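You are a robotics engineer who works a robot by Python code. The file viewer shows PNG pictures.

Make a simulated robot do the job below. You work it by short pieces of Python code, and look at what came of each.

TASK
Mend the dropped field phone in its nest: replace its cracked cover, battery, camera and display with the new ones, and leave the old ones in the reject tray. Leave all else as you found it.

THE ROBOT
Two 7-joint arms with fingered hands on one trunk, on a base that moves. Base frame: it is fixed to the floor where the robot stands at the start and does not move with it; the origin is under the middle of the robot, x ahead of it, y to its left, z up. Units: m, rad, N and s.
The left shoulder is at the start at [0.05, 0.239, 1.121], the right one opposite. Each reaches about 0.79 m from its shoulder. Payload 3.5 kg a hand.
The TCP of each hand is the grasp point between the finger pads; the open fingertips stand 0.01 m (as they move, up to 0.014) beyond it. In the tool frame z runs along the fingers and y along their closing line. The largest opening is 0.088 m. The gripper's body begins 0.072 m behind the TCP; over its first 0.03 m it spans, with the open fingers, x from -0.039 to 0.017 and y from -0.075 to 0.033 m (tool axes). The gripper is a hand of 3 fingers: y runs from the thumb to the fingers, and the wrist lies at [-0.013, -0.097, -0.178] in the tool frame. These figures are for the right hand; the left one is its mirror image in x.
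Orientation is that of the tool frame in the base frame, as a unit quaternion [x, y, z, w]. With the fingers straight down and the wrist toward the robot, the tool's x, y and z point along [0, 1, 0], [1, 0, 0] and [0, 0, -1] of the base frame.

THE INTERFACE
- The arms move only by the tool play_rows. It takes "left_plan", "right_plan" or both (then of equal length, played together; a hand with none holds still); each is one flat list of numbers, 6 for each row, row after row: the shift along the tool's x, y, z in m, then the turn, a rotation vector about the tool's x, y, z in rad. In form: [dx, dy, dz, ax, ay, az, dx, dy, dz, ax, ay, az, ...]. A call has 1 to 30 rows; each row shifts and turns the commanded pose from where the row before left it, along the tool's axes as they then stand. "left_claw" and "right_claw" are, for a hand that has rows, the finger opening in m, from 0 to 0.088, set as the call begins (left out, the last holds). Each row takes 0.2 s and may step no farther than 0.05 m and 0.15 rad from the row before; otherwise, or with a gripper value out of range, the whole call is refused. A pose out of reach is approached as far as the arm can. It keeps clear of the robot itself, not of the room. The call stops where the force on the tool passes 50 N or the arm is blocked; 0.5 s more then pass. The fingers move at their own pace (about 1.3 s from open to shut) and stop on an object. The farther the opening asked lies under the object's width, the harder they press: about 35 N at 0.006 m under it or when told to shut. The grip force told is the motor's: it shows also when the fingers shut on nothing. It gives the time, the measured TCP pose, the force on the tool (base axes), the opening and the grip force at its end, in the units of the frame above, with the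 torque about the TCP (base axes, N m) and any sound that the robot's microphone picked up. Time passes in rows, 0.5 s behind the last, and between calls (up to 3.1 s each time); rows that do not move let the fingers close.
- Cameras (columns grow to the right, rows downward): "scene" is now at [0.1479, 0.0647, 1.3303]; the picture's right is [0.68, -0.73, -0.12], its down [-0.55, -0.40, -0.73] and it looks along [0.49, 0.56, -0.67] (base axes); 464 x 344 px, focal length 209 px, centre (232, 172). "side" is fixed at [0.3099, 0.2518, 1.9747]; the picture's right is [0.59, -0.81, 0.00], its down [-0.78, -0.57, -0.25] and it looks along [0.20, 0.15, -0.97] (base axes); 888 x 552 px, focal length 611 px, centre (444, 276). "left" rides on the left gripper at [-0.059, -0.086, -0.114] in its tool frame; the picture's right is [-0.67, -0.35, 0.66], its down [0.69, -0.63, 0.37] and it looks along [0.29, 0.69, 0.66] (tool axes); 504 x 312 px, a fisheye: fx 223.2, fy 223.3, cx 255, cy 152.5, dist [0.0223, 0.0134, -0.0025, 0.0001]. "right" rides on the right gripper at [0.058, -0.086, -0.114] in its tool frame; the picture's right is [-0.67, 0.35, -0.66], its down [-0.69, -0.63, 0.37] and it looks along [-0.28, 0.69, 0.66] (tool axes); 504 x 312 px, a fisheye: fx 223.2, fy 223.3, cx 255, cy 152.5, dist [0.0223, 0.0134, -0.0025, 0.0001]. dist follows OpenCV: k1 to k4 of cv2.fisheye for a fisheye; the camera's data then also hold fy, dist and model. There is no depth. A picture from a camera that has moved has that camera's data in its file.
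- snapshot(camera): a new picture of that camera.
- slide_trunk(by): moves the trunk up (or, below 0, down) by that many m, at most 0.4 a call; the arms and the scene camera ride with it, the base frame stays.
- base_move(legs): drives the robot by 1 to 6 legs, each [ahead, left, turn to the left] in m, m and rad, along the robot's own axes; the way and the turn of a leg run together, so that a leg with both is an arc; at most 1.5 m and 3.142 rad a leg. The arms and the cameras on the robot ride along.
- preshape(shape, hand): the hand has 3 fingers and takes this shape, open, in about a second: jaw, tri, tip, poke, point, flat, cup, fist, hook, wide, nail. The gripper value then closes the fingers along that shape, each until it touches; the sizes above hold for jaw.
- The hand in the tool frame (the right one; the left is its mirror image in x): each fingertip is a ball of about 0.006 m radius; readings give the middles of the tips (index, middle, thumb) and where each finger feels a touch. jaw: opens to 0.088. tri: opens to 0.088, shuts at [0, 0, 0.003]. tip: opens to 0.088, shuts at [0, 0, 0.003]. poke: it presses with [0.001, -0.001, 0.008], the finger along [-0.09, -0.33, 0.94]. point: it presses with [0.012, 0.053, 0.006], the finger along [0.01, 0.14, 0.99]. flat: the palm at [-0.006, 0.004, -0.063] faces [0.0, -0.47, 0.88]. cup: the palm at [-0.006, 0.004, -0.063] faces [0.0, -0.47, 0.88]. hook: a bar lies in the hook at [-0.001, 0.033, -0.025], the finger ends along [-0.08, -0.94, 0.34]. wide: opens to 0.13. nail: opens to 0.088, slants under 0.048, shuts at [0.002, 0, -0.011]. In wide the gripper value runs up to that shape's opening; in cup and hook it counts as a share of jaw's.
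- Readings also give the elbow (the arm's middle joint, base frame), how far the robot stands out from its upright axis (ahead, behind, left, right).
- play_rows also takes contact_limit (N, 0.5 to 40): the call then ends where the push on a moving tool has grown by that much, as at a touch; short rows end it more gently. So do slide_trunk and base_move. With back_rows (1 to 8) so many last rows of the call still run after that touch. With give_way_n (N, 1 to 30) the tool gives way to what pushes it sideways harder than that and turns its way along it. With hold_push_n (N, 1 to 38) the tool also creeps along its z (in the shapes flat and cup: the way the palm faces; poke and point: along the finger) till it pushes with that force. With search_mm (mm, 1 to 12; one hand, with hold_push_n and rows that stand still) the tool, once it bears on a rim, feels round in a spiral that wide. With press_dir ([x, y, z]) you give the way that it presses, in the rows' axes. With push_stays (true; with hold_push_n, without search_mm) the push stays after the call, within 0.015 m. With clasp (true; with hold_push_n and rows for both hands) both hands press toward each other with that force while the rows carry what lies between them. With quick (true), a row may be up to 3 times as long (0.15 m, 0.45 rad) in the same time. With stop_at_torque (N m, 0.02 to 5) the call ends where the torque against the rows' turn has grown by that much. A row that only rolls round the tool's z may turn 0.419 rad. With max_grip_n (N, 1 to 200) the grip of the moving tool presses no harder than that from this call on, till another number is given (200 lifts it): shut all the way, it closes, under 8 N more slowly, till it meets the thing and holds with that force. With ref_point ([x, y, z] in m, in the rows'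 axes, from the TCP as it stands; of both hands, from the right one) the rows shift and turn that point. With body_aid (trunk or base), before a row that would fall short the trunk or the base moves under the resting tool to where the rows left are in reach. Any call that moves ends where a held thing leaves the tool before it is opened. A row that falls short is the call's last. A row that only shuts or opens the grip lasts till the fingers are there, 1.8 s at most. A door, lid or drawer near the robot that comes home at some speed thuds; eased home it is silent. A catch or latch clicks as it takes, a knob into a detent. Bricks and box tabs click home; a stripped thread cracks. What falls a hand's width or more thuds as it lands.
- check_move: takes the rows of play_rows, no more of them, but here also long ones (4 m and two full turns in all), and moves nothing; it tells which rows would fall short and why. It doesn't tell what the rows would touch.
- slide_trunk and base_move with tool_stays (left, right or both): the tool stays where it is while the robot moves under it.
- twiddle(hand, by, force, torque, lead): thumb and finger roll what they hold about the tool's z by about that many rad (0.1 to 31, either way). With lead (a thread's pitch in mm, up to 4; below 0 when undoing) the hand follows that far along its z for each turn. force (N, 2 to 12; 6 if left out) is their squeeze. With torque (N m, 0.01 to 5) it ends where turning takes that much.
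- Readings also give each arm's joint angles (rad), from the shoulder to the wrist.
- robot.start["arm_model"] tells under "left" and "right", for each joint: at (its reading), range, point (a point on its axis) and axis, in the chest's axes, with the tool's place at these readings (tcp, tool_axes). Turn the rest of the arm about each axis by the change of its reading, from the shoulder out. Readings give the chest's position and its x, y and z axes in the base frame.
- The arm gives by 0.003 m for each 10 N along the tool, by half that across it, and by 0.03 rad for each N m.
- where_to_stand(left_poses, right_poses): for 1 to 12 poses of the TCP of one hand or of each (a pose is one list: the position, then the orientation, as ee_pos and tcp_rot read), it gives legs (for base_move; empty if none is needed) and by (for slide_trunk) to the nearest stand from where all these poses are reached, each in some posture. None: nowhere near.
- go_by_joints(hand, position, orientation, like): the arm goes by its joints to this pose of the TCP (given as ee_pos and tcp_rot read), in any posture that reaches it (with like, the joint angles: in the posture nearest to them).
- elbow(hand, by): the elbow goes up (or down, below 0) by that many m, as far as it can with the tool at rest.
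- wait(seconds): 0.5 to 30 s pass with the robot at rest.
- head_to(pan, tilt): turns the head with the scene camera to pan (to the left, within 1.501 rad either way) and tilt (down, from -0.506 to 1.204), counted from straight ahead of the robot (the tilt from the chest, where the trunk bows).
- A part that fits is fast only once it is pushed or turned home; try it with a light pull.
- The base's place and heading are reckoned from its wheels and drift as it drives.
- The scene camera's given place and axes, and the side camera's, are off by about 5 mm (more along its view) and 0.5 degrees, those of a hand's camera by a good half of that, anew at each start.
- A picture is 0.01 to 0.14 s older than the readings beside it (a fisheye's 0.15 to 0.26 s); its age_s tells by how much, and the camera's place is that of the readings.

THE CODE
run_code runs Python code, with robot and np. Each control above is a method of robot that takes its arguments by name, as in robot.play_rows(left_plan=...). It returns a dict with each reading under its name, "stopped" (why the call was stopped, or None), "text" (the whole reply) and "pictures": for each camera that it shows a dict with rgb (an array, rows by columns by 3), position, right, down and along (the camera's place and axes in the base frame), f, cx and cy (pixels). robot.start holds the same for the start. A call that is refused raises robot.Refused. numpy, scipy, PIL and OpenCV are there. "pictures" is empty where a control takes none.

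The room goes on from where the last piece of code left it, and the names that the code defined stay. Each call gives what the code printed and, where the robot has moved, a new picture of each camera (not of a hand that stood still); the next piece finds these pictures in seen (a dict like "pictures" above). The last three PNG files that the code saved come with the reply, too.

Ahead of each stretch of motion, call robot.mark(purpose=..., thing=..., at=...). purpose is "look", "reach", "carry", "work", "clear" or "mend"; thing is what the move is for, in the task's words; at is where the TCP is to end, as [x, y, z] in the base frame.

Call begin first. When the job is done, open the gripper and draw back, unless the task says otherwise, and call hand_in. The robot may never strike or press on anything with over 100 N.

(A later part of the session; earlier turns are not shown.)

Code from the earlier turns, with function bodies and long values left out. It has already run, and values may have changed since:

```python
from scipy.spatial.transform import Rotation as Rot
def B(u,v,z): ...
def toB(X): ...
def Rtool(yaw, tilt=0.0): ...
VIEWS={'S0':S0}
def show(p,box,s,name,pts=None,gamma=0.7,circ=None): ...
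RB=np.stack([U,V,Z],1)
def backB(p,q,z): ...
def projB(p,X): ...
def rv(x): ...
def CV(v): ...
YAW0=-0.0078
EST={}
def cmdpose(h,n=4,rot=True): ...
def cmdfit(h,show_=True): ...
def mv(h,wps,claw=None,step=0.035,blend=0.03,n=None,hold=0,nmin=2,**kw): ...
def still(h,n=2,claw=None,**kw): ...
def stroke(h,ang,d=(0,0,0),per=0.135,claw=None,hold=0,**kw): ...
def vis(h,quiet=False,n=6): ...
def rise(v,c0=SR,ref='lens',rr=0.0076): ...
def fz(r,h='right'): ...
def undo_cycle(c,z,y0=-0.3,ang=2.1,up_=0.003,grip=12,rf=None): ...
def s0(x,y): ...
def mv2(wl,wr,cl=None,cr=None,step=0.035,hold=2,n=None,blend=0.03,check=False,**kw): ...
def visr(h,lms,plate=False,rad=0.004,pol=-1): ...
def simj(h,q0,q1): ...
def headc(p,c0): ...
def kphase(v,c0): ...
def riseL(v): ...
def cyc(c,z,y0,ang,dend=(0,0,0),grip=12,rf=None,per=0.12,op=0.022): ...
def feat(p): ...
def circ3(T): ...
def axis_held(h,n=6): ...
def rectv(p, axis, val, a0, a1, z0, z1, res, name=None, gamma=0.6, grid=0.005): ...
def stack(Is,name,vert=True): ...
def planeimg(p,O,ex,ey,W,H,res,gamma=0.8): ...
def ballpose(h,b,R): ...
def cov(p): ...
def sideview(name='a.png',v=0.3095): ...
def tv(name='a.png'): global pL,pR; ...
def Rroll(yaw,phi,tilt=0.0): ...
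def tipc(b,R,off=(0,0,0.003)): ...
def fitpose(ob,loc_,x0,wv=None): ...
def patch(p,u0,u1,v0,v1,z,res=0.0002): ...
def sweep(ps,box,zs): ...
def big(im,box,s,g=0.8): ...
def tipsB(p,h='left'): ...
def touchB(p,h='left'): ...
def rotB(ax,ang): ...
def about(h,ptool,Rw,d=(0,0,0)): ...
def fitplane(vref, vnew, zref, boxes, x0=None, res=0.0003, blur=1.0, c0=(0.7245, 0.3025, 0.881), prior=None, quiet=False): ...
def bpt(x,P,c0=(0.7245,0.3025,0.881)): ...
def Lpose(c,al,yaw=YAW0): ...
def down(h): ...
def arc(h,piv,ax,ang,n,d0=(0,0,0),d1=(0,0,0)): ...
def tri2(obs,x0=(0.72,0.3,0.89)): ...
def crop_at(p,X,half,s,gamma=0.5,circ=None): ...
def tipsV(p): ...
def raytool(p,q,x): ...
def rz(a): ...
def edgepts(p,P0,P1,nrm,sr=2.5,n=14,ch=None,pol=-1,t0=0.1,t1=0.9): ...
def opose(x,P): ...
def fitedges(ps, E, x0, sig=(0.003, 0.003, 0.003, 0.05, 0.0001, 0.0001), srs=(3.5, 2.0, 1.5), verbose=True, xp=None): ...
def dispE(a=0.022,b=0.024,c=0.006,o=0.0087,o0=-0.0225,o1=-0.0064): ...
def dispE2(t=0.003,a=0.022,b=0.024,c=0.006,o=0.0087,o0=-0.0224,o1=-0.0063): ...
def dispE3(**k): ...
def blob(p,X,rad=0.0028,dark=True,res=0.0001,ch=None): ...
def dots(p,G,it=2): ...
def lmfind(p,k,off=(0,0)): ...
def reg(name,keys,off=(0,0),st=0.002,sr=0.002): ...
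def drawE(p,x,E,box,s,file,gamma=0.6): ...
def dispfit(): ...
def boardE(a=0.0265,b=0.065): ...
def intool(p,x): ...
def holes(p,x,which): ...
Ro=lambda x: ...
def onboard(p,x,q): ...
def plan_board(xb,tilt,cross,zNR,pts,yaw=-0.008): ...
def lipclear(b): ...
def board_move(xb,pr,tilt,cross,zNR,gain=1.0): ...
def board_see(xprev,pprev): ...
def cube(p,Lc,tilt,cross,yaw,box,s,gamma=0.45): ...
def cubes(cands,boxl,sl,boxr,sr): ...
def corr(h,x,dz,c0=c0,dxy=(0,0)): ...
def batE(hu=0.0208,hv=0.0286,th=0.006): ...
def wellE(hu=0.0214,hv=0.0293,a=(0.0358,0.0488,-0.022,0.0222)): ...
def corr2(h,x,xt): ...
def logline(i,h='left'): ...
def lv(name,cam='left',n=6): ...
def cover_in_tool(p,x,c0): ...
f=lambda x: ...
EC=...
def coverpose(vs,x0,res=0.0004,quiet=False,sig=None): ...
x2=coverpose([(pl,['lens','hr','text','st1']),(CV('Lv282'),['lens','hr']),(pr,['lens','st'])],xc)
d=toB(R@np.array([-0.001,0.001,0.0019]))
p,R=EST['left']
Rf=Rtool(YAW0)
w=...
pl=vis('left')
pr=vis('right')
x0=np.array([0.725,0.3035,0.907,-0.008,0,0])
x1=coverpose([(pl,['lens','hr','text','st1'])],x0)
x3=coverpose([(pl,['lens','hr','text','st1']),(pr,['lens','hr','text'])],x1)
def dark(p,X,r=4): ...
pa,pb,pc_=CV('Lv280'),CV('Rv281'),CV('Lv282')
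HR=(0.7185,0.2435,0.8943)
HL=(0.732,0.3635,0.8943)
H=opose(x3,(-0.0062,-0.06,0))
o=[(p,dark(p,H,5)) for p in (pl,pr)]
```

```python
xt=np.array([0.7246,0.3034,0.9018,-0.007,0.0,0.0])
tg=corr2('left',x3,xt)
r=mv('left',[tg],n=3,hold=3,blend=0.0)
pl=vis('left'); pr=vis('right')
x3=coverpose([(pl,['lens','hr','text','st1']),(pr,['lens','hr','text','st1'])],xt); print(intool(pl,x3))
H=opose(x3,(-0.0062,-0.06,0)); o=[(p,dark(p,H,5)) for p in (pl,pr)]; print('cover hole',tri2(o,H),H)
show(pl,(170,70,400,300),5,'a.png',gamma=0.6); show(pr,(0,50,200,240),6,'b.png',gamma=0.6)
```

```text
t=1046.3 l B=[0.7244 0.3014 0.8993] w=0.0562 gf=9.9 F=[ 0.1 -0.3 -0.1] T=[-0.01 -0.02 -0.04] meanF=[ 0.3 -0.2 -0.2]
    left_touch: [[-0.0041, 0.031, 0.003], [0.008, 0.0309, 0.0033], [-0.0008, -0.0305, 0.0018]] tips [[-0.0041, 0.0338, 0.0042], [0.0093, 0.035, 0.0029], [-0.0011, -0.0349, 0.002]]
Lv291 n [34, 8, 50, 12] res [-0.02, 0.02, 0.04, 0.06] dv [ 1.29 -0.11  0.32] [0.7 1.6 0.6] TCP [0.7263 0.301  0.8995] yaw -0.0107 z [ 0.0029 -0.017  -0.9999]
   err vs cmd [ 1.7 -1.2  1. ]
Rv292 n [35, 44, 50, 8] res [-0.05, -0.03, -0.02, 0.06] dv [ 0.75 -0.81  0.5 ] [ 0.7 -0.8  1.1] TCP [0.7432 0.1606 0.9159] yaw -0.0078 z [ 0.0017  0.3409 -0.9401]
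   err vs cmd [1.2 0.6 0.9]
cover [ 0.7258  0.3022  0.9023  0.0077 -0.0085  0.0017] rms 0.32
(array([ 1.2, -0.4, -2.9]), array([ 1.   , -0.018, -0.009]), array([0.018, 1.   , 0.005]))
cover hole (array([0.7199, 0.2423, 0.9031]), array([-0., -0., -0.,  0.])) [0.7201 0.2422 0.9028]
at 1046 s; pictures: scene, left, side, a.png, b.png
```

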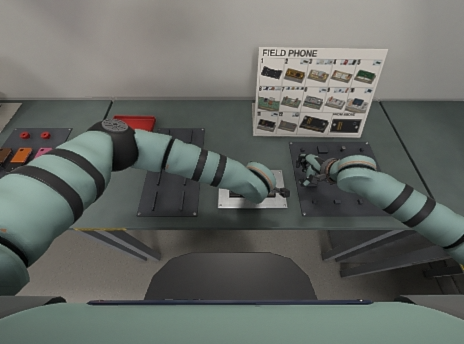

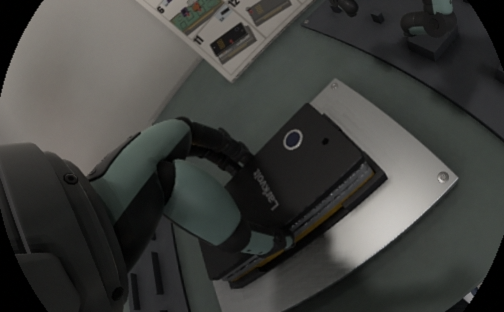

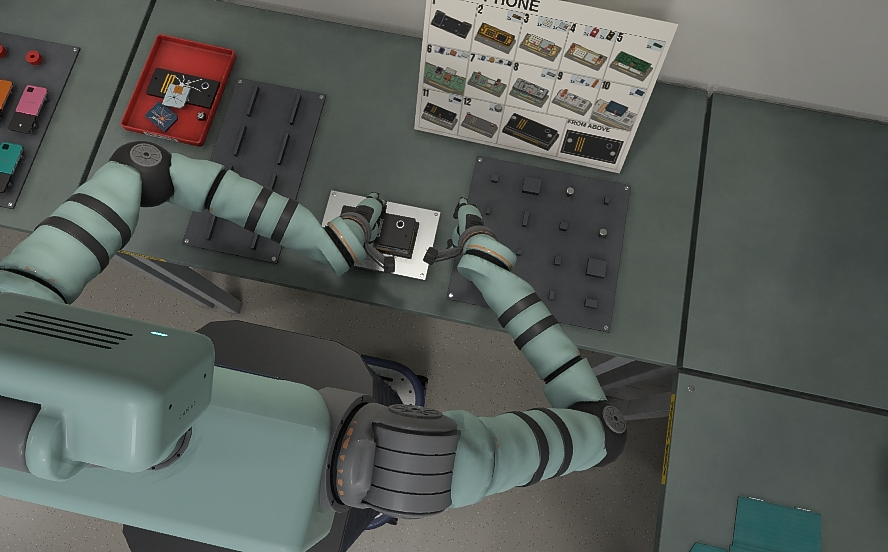

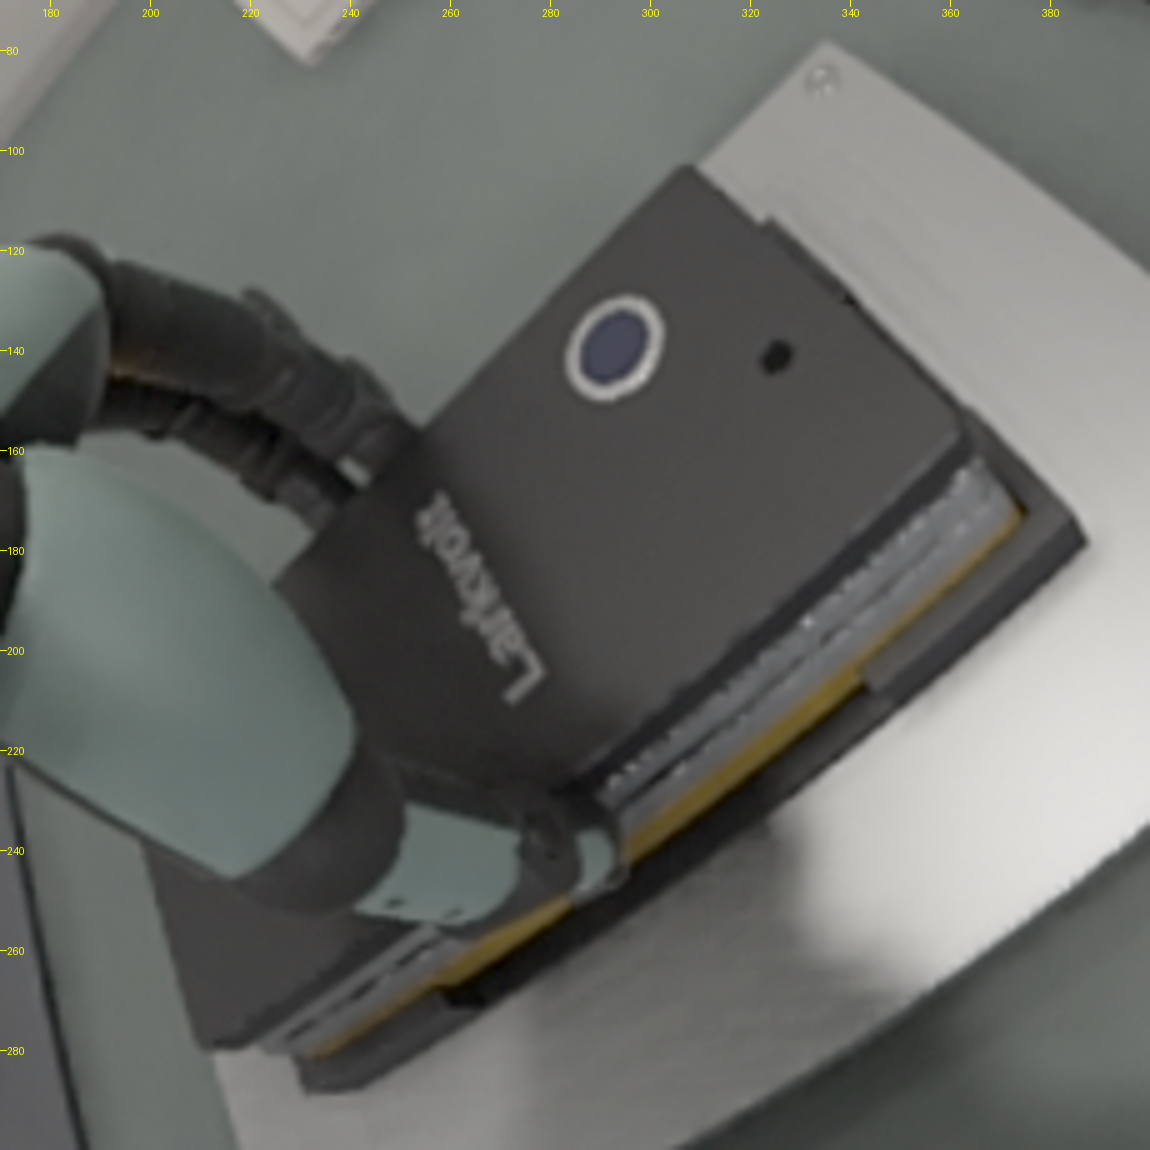

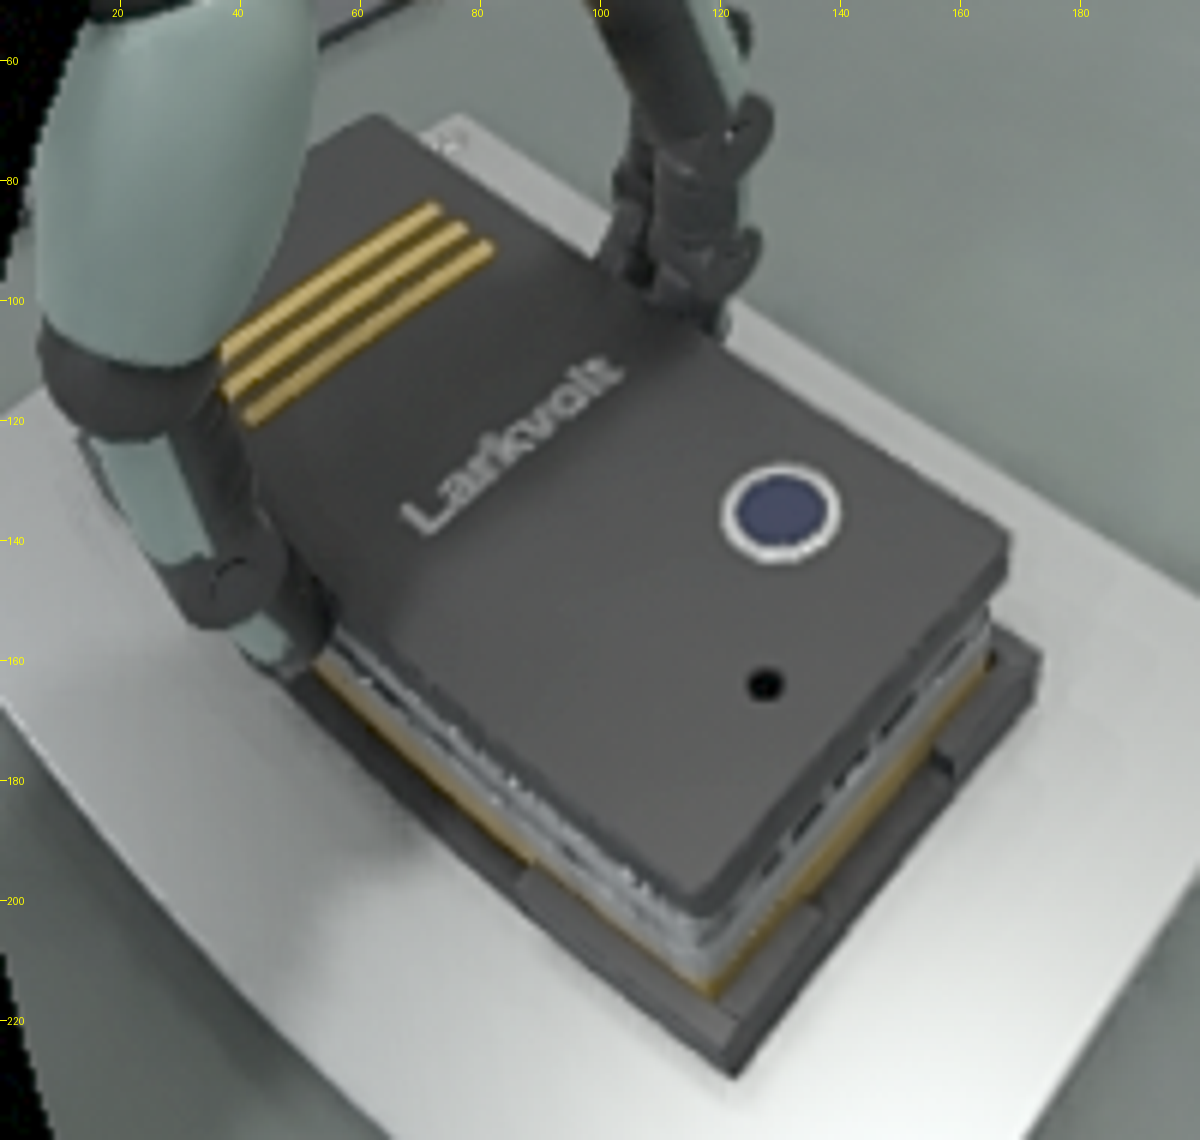

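```python
xt=np.array([0.7247,0.3033,0.9012,-0.006,0.0,0.0])
tg=corr2('left',x3,xt)
r=mv('left',[tg],n=2,hold=3,blend=0.0)
pl=vis('left'); pr=vis('right')
x3=coverpose([(pl,['lens','hr','text','st1']),(pr,['lens','hr','text','st1'])],xt); print(intool(pl,x3))
H=opose(x3,(-0.0062,-0.06,0)); o=[(p,dark(p,H,5)) for p in (pl,pr)]; print('cover hole',tri2(o,H),H)
show(pl,(170,70,400,300),5,'a.png',gamma=0.6); show(pr,(0,50,200,240),6,'b.png',gamma=0.6)
```

```text
t=1047.4 l B=[0.7234 0.3035 0.8976] w=0.0583 gf=10.6 F=[ 0.3 -0.9  0.4] T=[-0.03  0.01  0.01] meanF=[-0.   0.1  0.1]
    left_touch: [[-0.0051, 0.0312, 0.0035], [0.0088, 0.0317, 0.0024], [-0.0007, -0.0307, 0.003]] tips [[-0.0041, 0.0338, 0.0042], [0.0093, 0.035, 0.0029], [-0.0014, -0.0349, 0.0034]]
Lv293 n [35, 8, 50, 11] res [0.0, 0.05, 0.0, 0.01] dv [ 1.41 -0.83 -0.  ] [0.6 1.9 0.8] TCP [0.7247 0.3027 0.8982] yaw -0.0201 z [ 0.0017 -0.0081 -1.    ]
   err vs cmd [ 1.3 -0.6  0.9]
Rv294 n [35, 46, 50, 5] res [-0.01, -0.04, 0.01, 0.08] dv [ 0.8  -0.85  0.5 ] [ 0.9 -0.9  0.8] TCP [0.7431 0.1605 0.9159] yaw -0.0080 z [ 0.0019  0.3409 -0.9401]
   err vs cmd [1.1 0.5 0.9]
cover [ 0.7242  0.304   0.9009 -0.0018 -0.0051 -0.0064] rms 0.32
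(array([ 1.2, -0.6, -2.7]), array([ 1.   , -0.018, -0.003]), array([ 0.018,  1.   , -0.005]))
cover hole (array([0.7177, 0.2442, 0.9014]), array([ 0.,  0.,  0., -0.])) [0.7178 0.244  0.9012]
at 1047 s; pictures: scene, side, a.png, b.png
```

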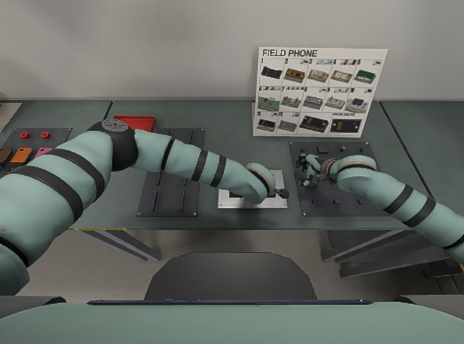

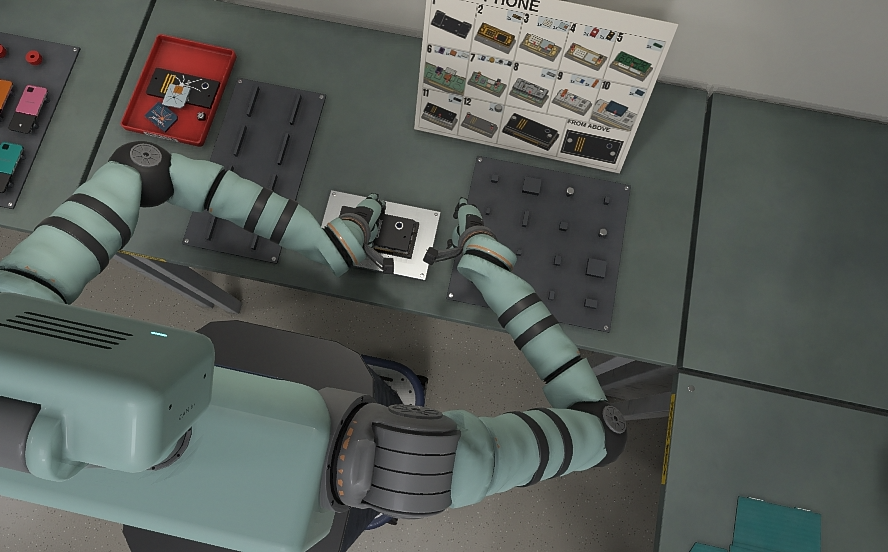

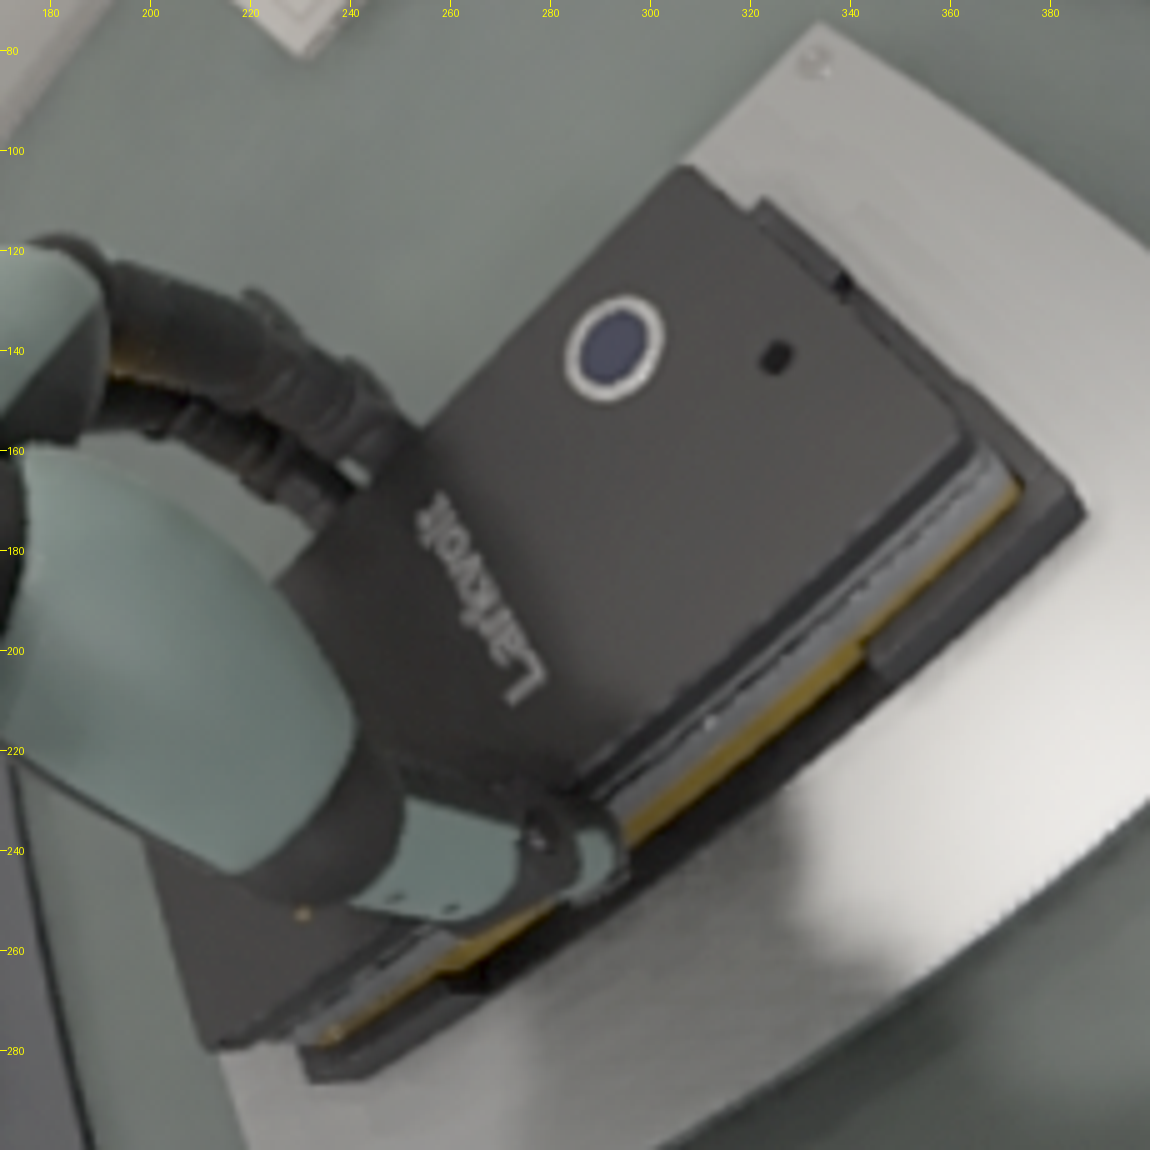

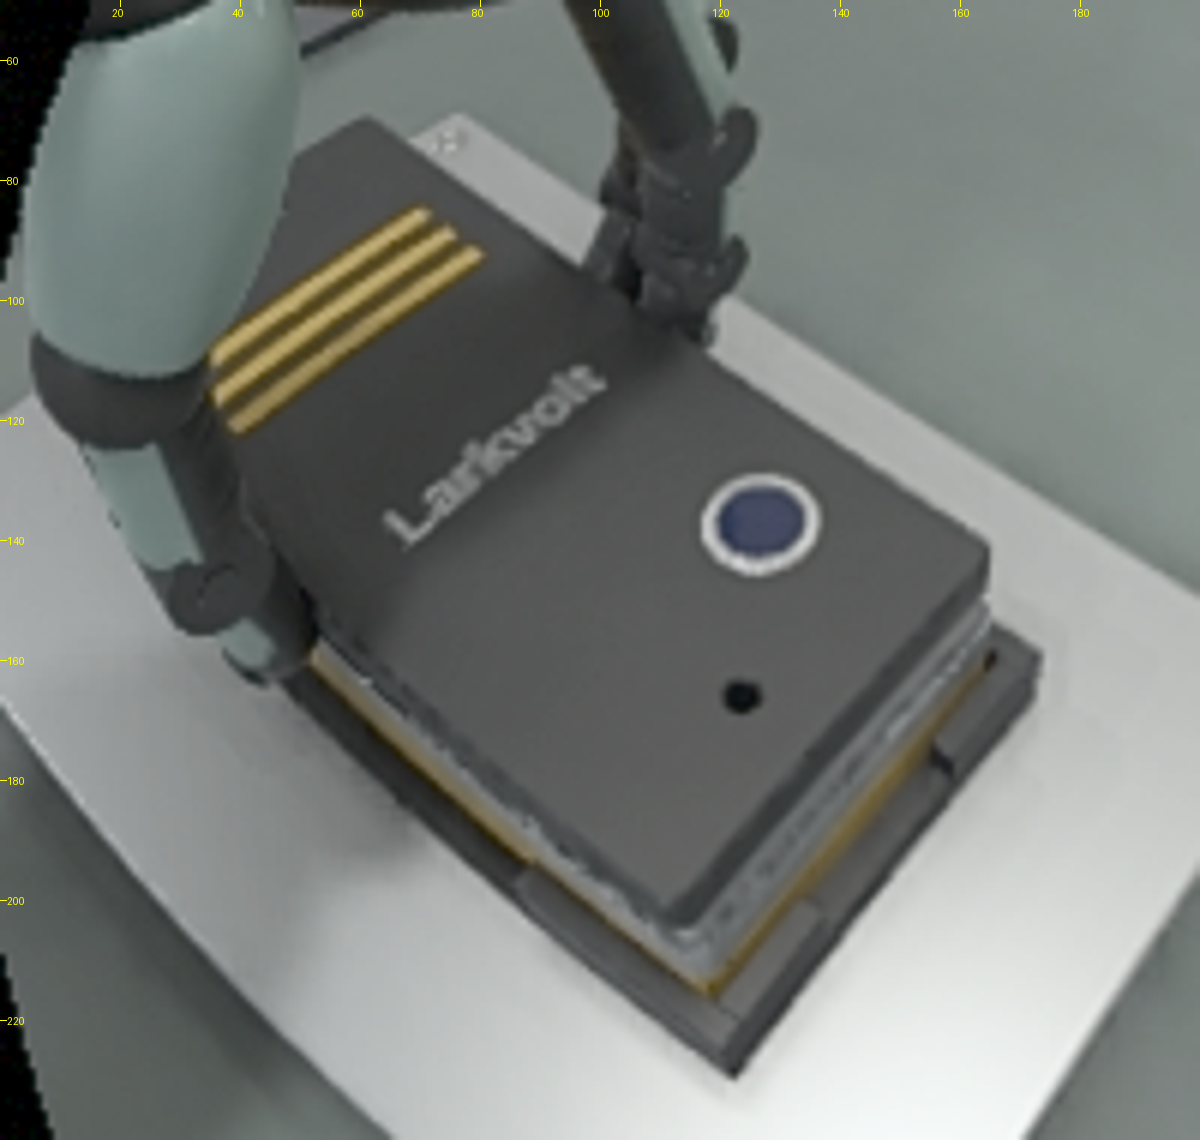

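```python
p,R=EST['left']
R2=rz(-0.003)@R if False else RB@Rot.from_rotvec([0.002,0.003,-0.003]).as_matrix()@RB.T@R
robot.mark(purpose='work',thing='new cover',at=list(B(0.725,0.302,0.893)))
r=mv('left',[(p+np.array([0.0003,-0.0004,-0.0028]),R2)],n=4,hold=2,blend=0.0)
pl=vis('left'); pr=vis('right')
xt[2]=0.898
x3=coverpose([(pl,['lens','hr','text','st1']),(pr,['lens','hr','text','st1'])],xt); print(intool(pl,x3))
show(pl,(170,70,400,300),5,'a.png',gamma=0.6); show(pr,(0,50,200,240),6,'b.png',gamma=0.6)
```

```text
t=1048.7 l B=[0.7246 0.3036 0.8953] w=0.0583 gf=10.5 F=[0.3 0.2 0.7] T=[0.   0.01 0.  ] meanF=[-0.2 -0.2  0.4]
    left_touch: [[-0.0048, 0.0312, 0.0021], [0.0082, 0.0303, 0.0025], [-0.0004, -0.0311, 0.003]] tips [[-0.0041, 0.0338, 0.0042], [0.0093, 0.035, 0.0029], [0.0006, -0.0356, 0.0031]]
Lv295 n [35, 12, 50, 15] res [-0.06, 0.1, -0.01, 0.07] dv [ 0.91 -1.3   0.41] [1.  2.7 0.4] TCP [0.725  0.302  0.8954] yaw -0.0187 z [ 0.0027 -0.0081 -1.    ]
   err vs cmd [ 1.3 -0.9  0.9]
Rv296 n [35, 49, 50, 8] res [-0.04, -0.02, -0.01, 0.09] dv [ 0.72 -0.84  0.55] [ 1.2 -0.8  1.1] TCP [0.7431 0.1605 0.916 ] yaw -0.0078 z [ 0.0018  0.3412 -0.94  ]
   err vs cmd [1.1 0.5 1. ]
cover [ 0.7246  0.3038  0.8983 -0.0127 -0.0368  0.0008] rms 0.32
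(array([ 1.8, -0.4, -2.9]), array([ 0.999, -0.006,  0.029]), array([0.006, 1.   , 0.003]))
at 1049 s; pictures: scene, side, a.png, b.png
```

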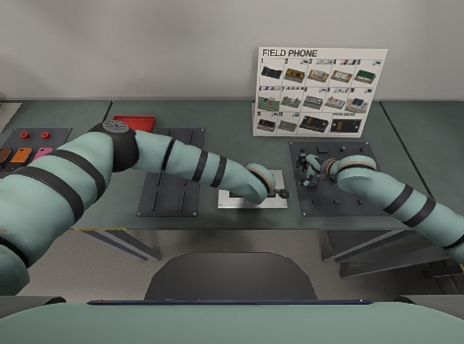

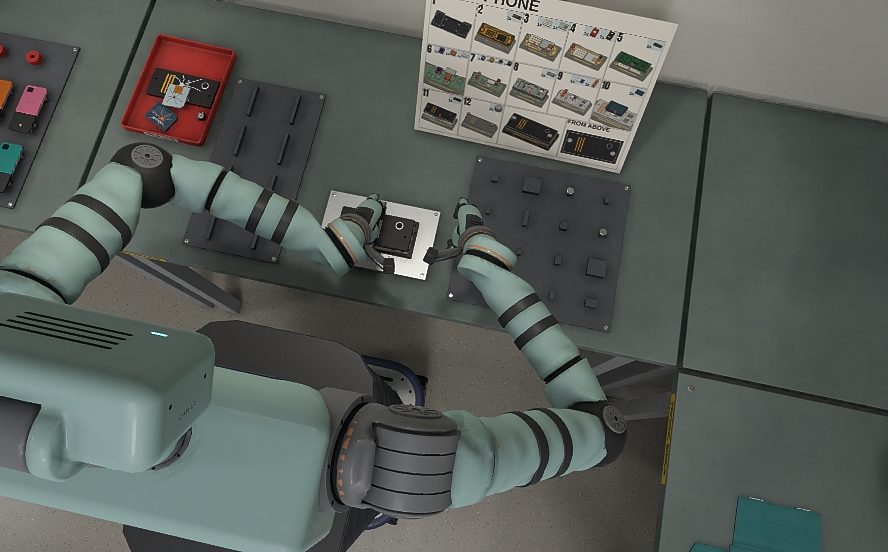

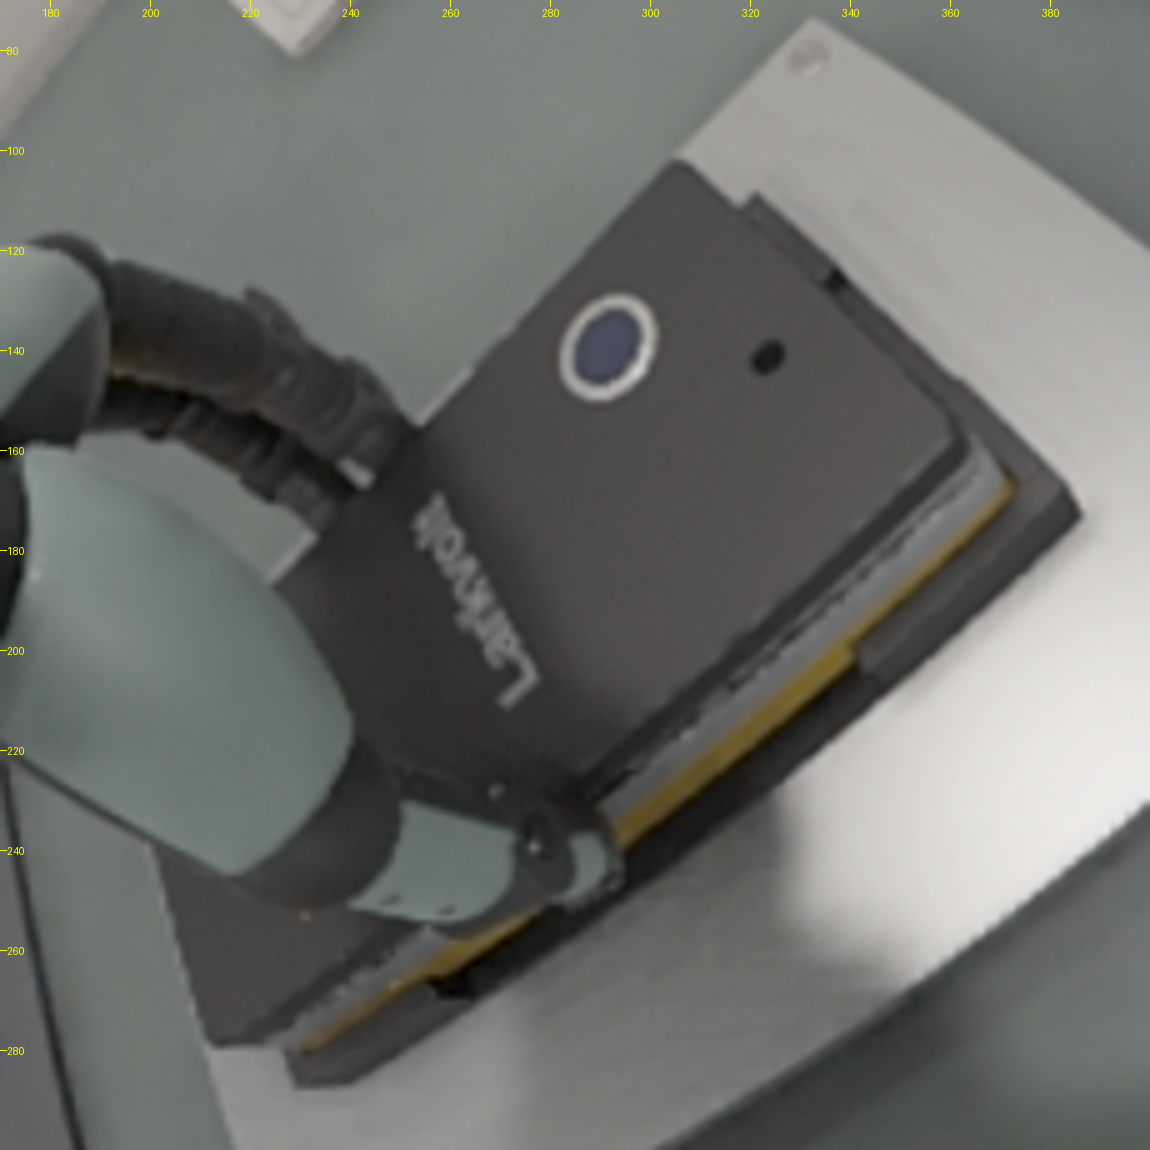

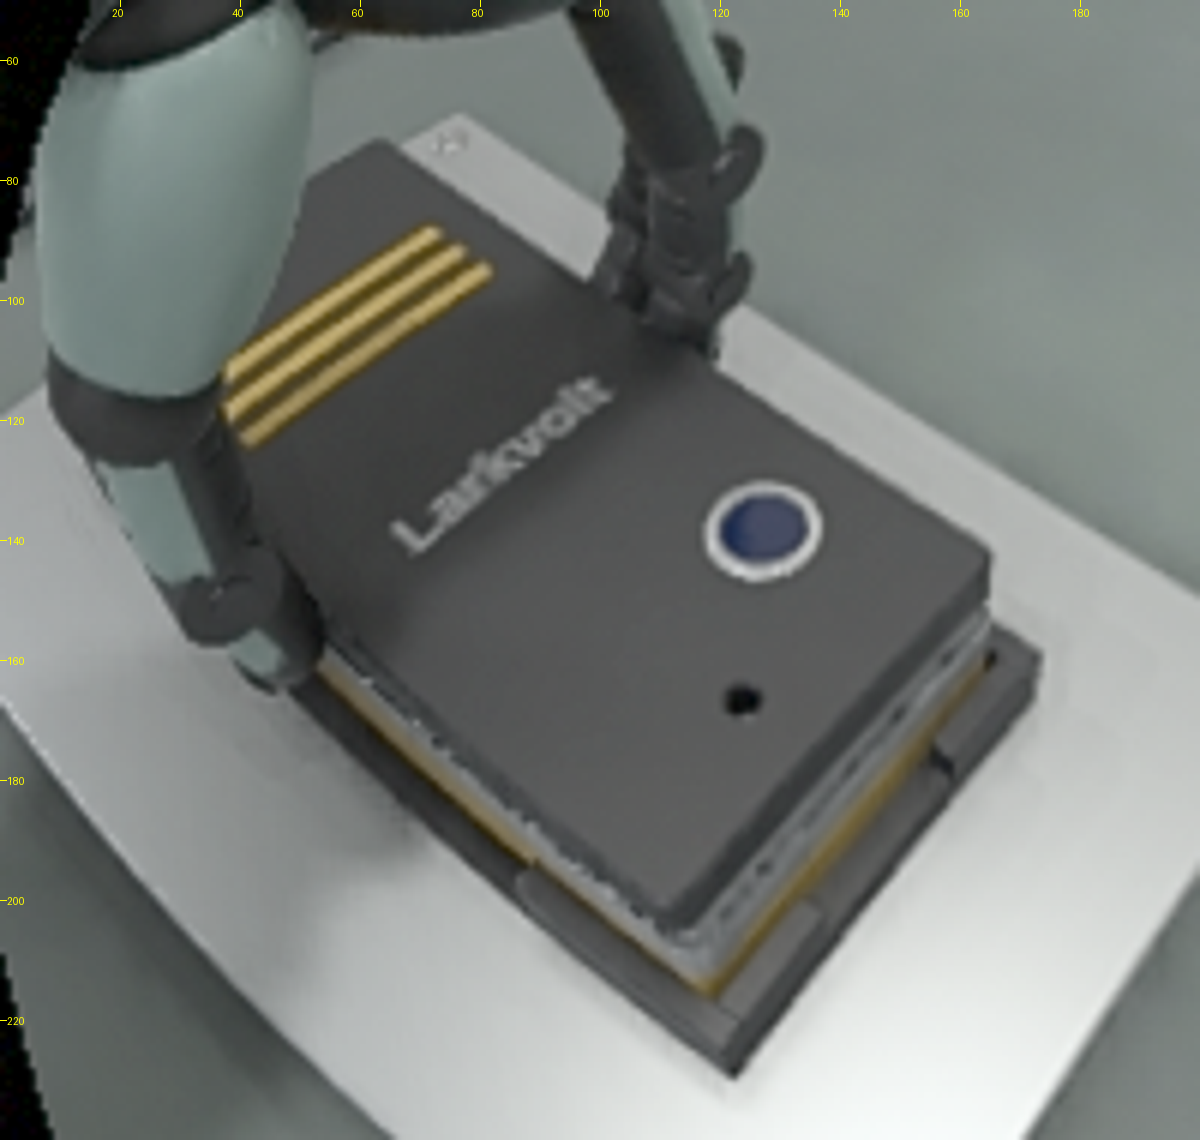

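```python
p,R=EST['left']
R2=RB@Rot.from_rotvec([0.018,0.0,0.004]).as_matrix()@RB.T@R
r=mv('left',[(p+np.array([0.0001,-0.0009,0.0]),R),(p+np.array([0.0001,-0.0009,-0.0012]),R2)],n=4,hold=2,blend=0.0)
pl=vis('left'); pr=vis('right')
xt[2]=0.897
x3=coverpose([(pl,['lens','hr','text','st1']),(pr,['lens','hr','text','st1'])],xt); print(intool(pl,x3))
H=opose(x3,(-0.0062,-0.06,0)); o=[(p,dark(p,H,5)) for p in (pl,pr)]; print('cover hole',tri2(o,H),H)
show(pl,(170,70,400,300),5,'a.png',gamma=0.6); show(pr,(0,50,200,240),6,'b.png',gamma=0.6)
```

```text
t=1050.0 l B=[0.7236 0.301  0.8933] w=0.0578 gf=9.6 F=[0.6 0.4 1.4] T=[-0.   -0.05  0.07] meanF=[2.  1.  1.4]
    left_touch: [[-0.0049, 0.032, 0.004], [0.0094, 0.0312, 0.004], [-0.0002, -0.0308, 0.003]] tips [[-0.005, 0.0352, 0.0033], [0.0093, 0.035, 0.0029], [0.0006, -0.0356, 0.0031]]
Lv297 n [35, 24, 50, 12] res [-0.05, 0.01, 0.03, 0.05] dv [ 1.25 -0.57  0.14] [1.  2.4 0.9] TCP [0.7245 0.3008 0.8935] yaw -0.0228 z [ 0.0017  0.009  -1.    ]
   err vs cmd [ 0.6 -1.2  0.1]
Rv298 n [35, 46, 50, 9] res [-0.11, -0.02, -0.03, 0.06] dv [ 0.65 -0.99  0.56] [ 1.1 -0.8  0.9] TCP [0.7432 0.1607 0.916 ] yaw -0.0078 z [ 0.0017  0.341  -0.94  ]
   err vs cmd [1.2 0.7 1. ]
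cover [ 0.7242  0.3028  0.8968 -0.0091 -0.0048  0.0017] rms 0.32
(array([ 2. , -0.4, -3.3]), array([ 1.   , -0.014,  0.014]), array([0.014, 1.   , 0.003]))
cover hole (array([0.7168, 0.2427, 0.8981]), array([-0., -0., -0.,  0.])) [0.7174 0.2428 0.8971]
at 1050 s; pictures: scene, side, a.png, b.png
```

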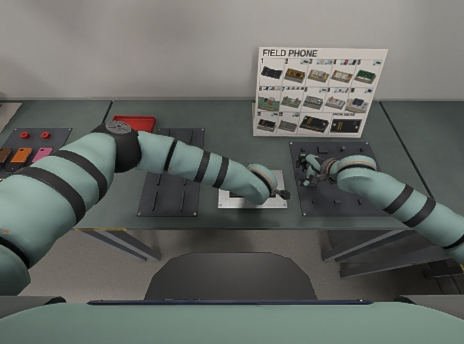

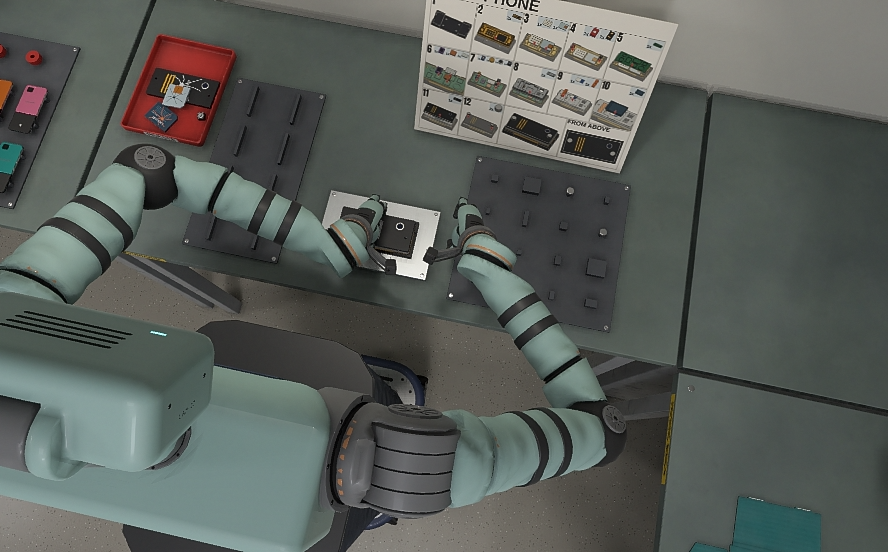

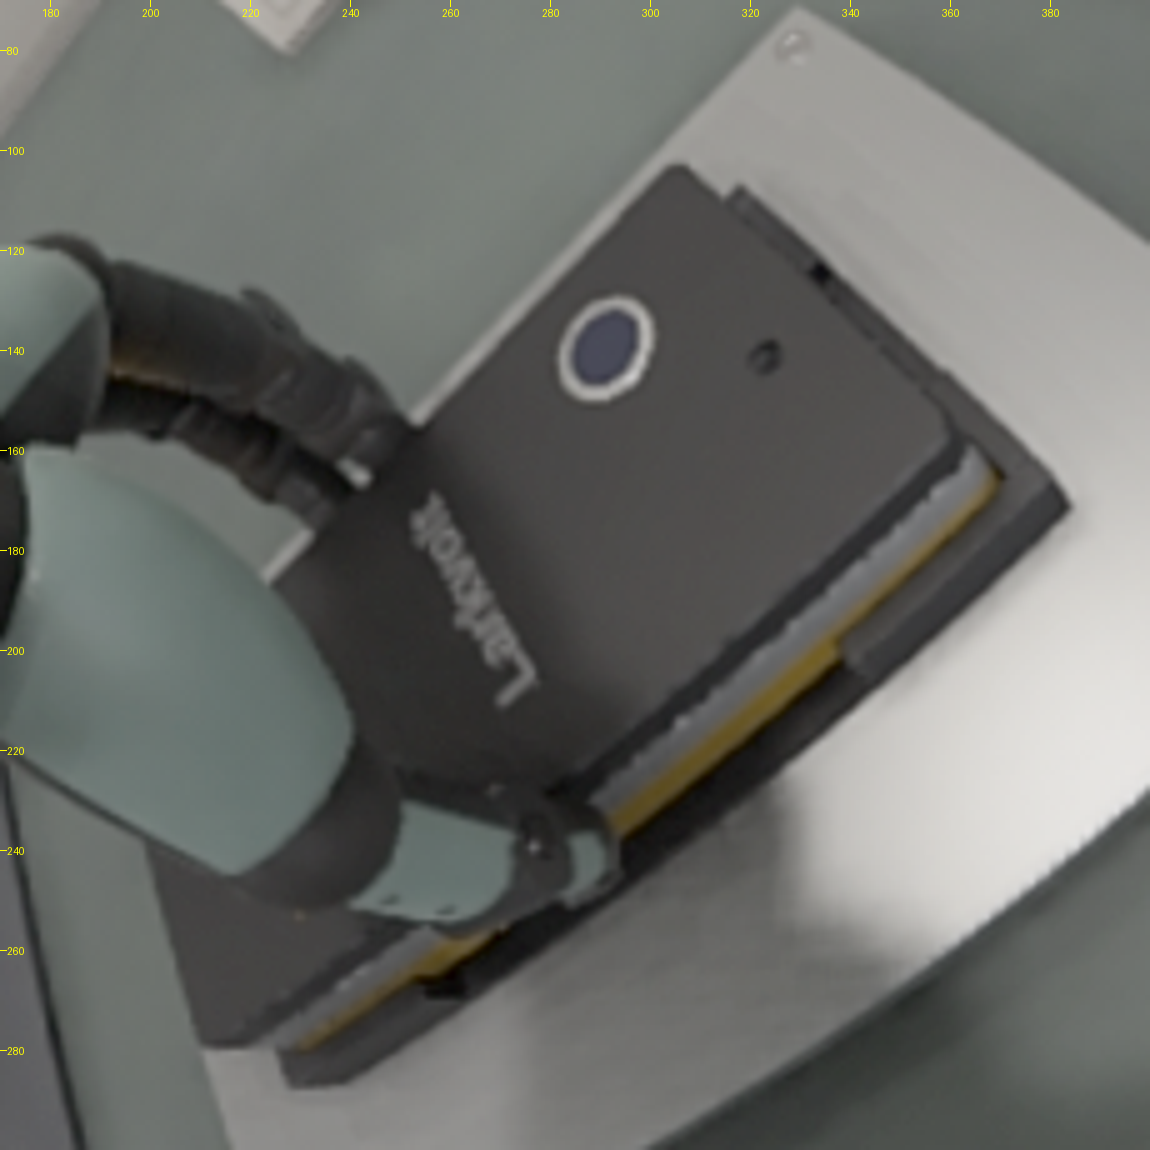

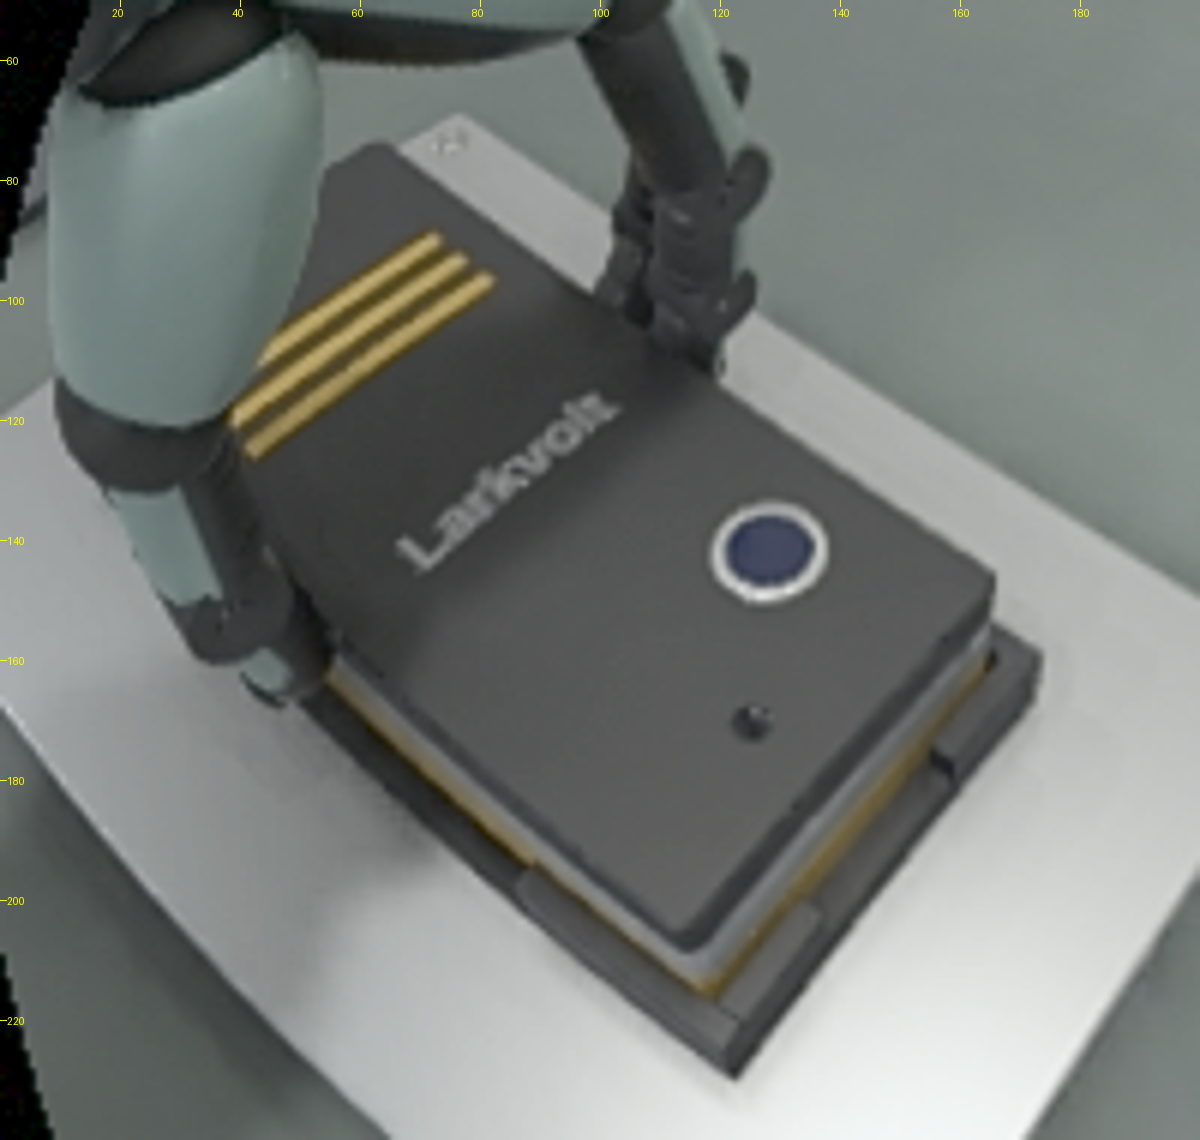

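```python
p,R=EST['left']
r=mv('left',[(p+np.array([0.0005,0.0002,-0.0007]),R)],n=2,blend=0.0)
r=still('left',8,hold_push_n=7,press_dir=down('left'))
pl=vis('left'); pr=vis('right')
xt[2]=0.8957
x3=coverpose([(pl,['lens','text','st1']),(pr,['lens','text','st1'])],xt); print(intool(pl,x3))
show(pl,(170,70,400,300),5,'a.png',gamma=0.6); show(pr,(0,50,200,240),6,'b.png',gamma=0.6)
```

```text
t=1050.5 l B=[0.7236 0.301  0.8933] w=0.0578 gf=9.7 F=[0.9 1.3 3.2] T=[ 0.02 -0.04  0.08]
    left_touch: [[-0.0056, 0.0319, 0.0042], [0.0092, 0.031, 0.0032], [-0.0005, -0.0305, 0.0029]] tips [[-0.005, 0.0352, 0.0033], [0.0093, 0.035, 0.0029], [-0.0004, -0.0345, 0.0021]]
t=1052.3 l B=[0.7245 0.3011 0.8904] w=0.0562 gf=9.9 F=[0.1 1.6 5.3] T=[ 0.01 -0.01  0.  ] meanF=[0.2 0.7 4.6]
    left_touch: [[-0.0045, 0.0318, 0.0027], [0.0085, 0.0313, 0.0035], [-0.0003, -0.0318, 0.0032]] tips [[-0.0051, 0.0345, 0.0039], [0.0093, 0.035, 0.0029], [-0.0004, -0.0345, 0.0021]]
  > heard: snap
 cmd left [0.7236 0.3021 0.888 ] yaw -0.0192 z [ 0.0079  0.0121 -0.9999] rms 0.25
Lv299 n [34, 23, 50, 12] res [-0.03, 0.02, 0.02, 0.03] dv [ 0.68 -0.1   0.4 ] [1.2 2.2 0.9] TCP [0.7249 0.3011 0.8909] yaw -0.0246 z [ 0.003   0.0089 -0.9999]
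   err vs cmd [ 1.3 -1.   2.9]
Rv300 n [36, 44, 50, 11] res [-0.09, -0.01, -0.02, 0.06] dv [ 0.86 -0.88  0.48] [ 1.2 -0.7  0.6] TCP [0.7429 0.1606 0.916 ] yaw -0.0083 z [ 0.0022  0.3411 -0.9399]
   err vs cmd [0.9 0.6 1. ]
cover [ 0.7247  0.3031  0.8954 -0.0083 -0.0012 -0.0003] rms 0.31
(array([ 2.1, -0.2, -4.5]), array([ 1.   , -0.016,  0.01 ]), array([0.016, 1.   , 0.003]))
at 1052 s; pictures: scene, side, a.png, b.png
```

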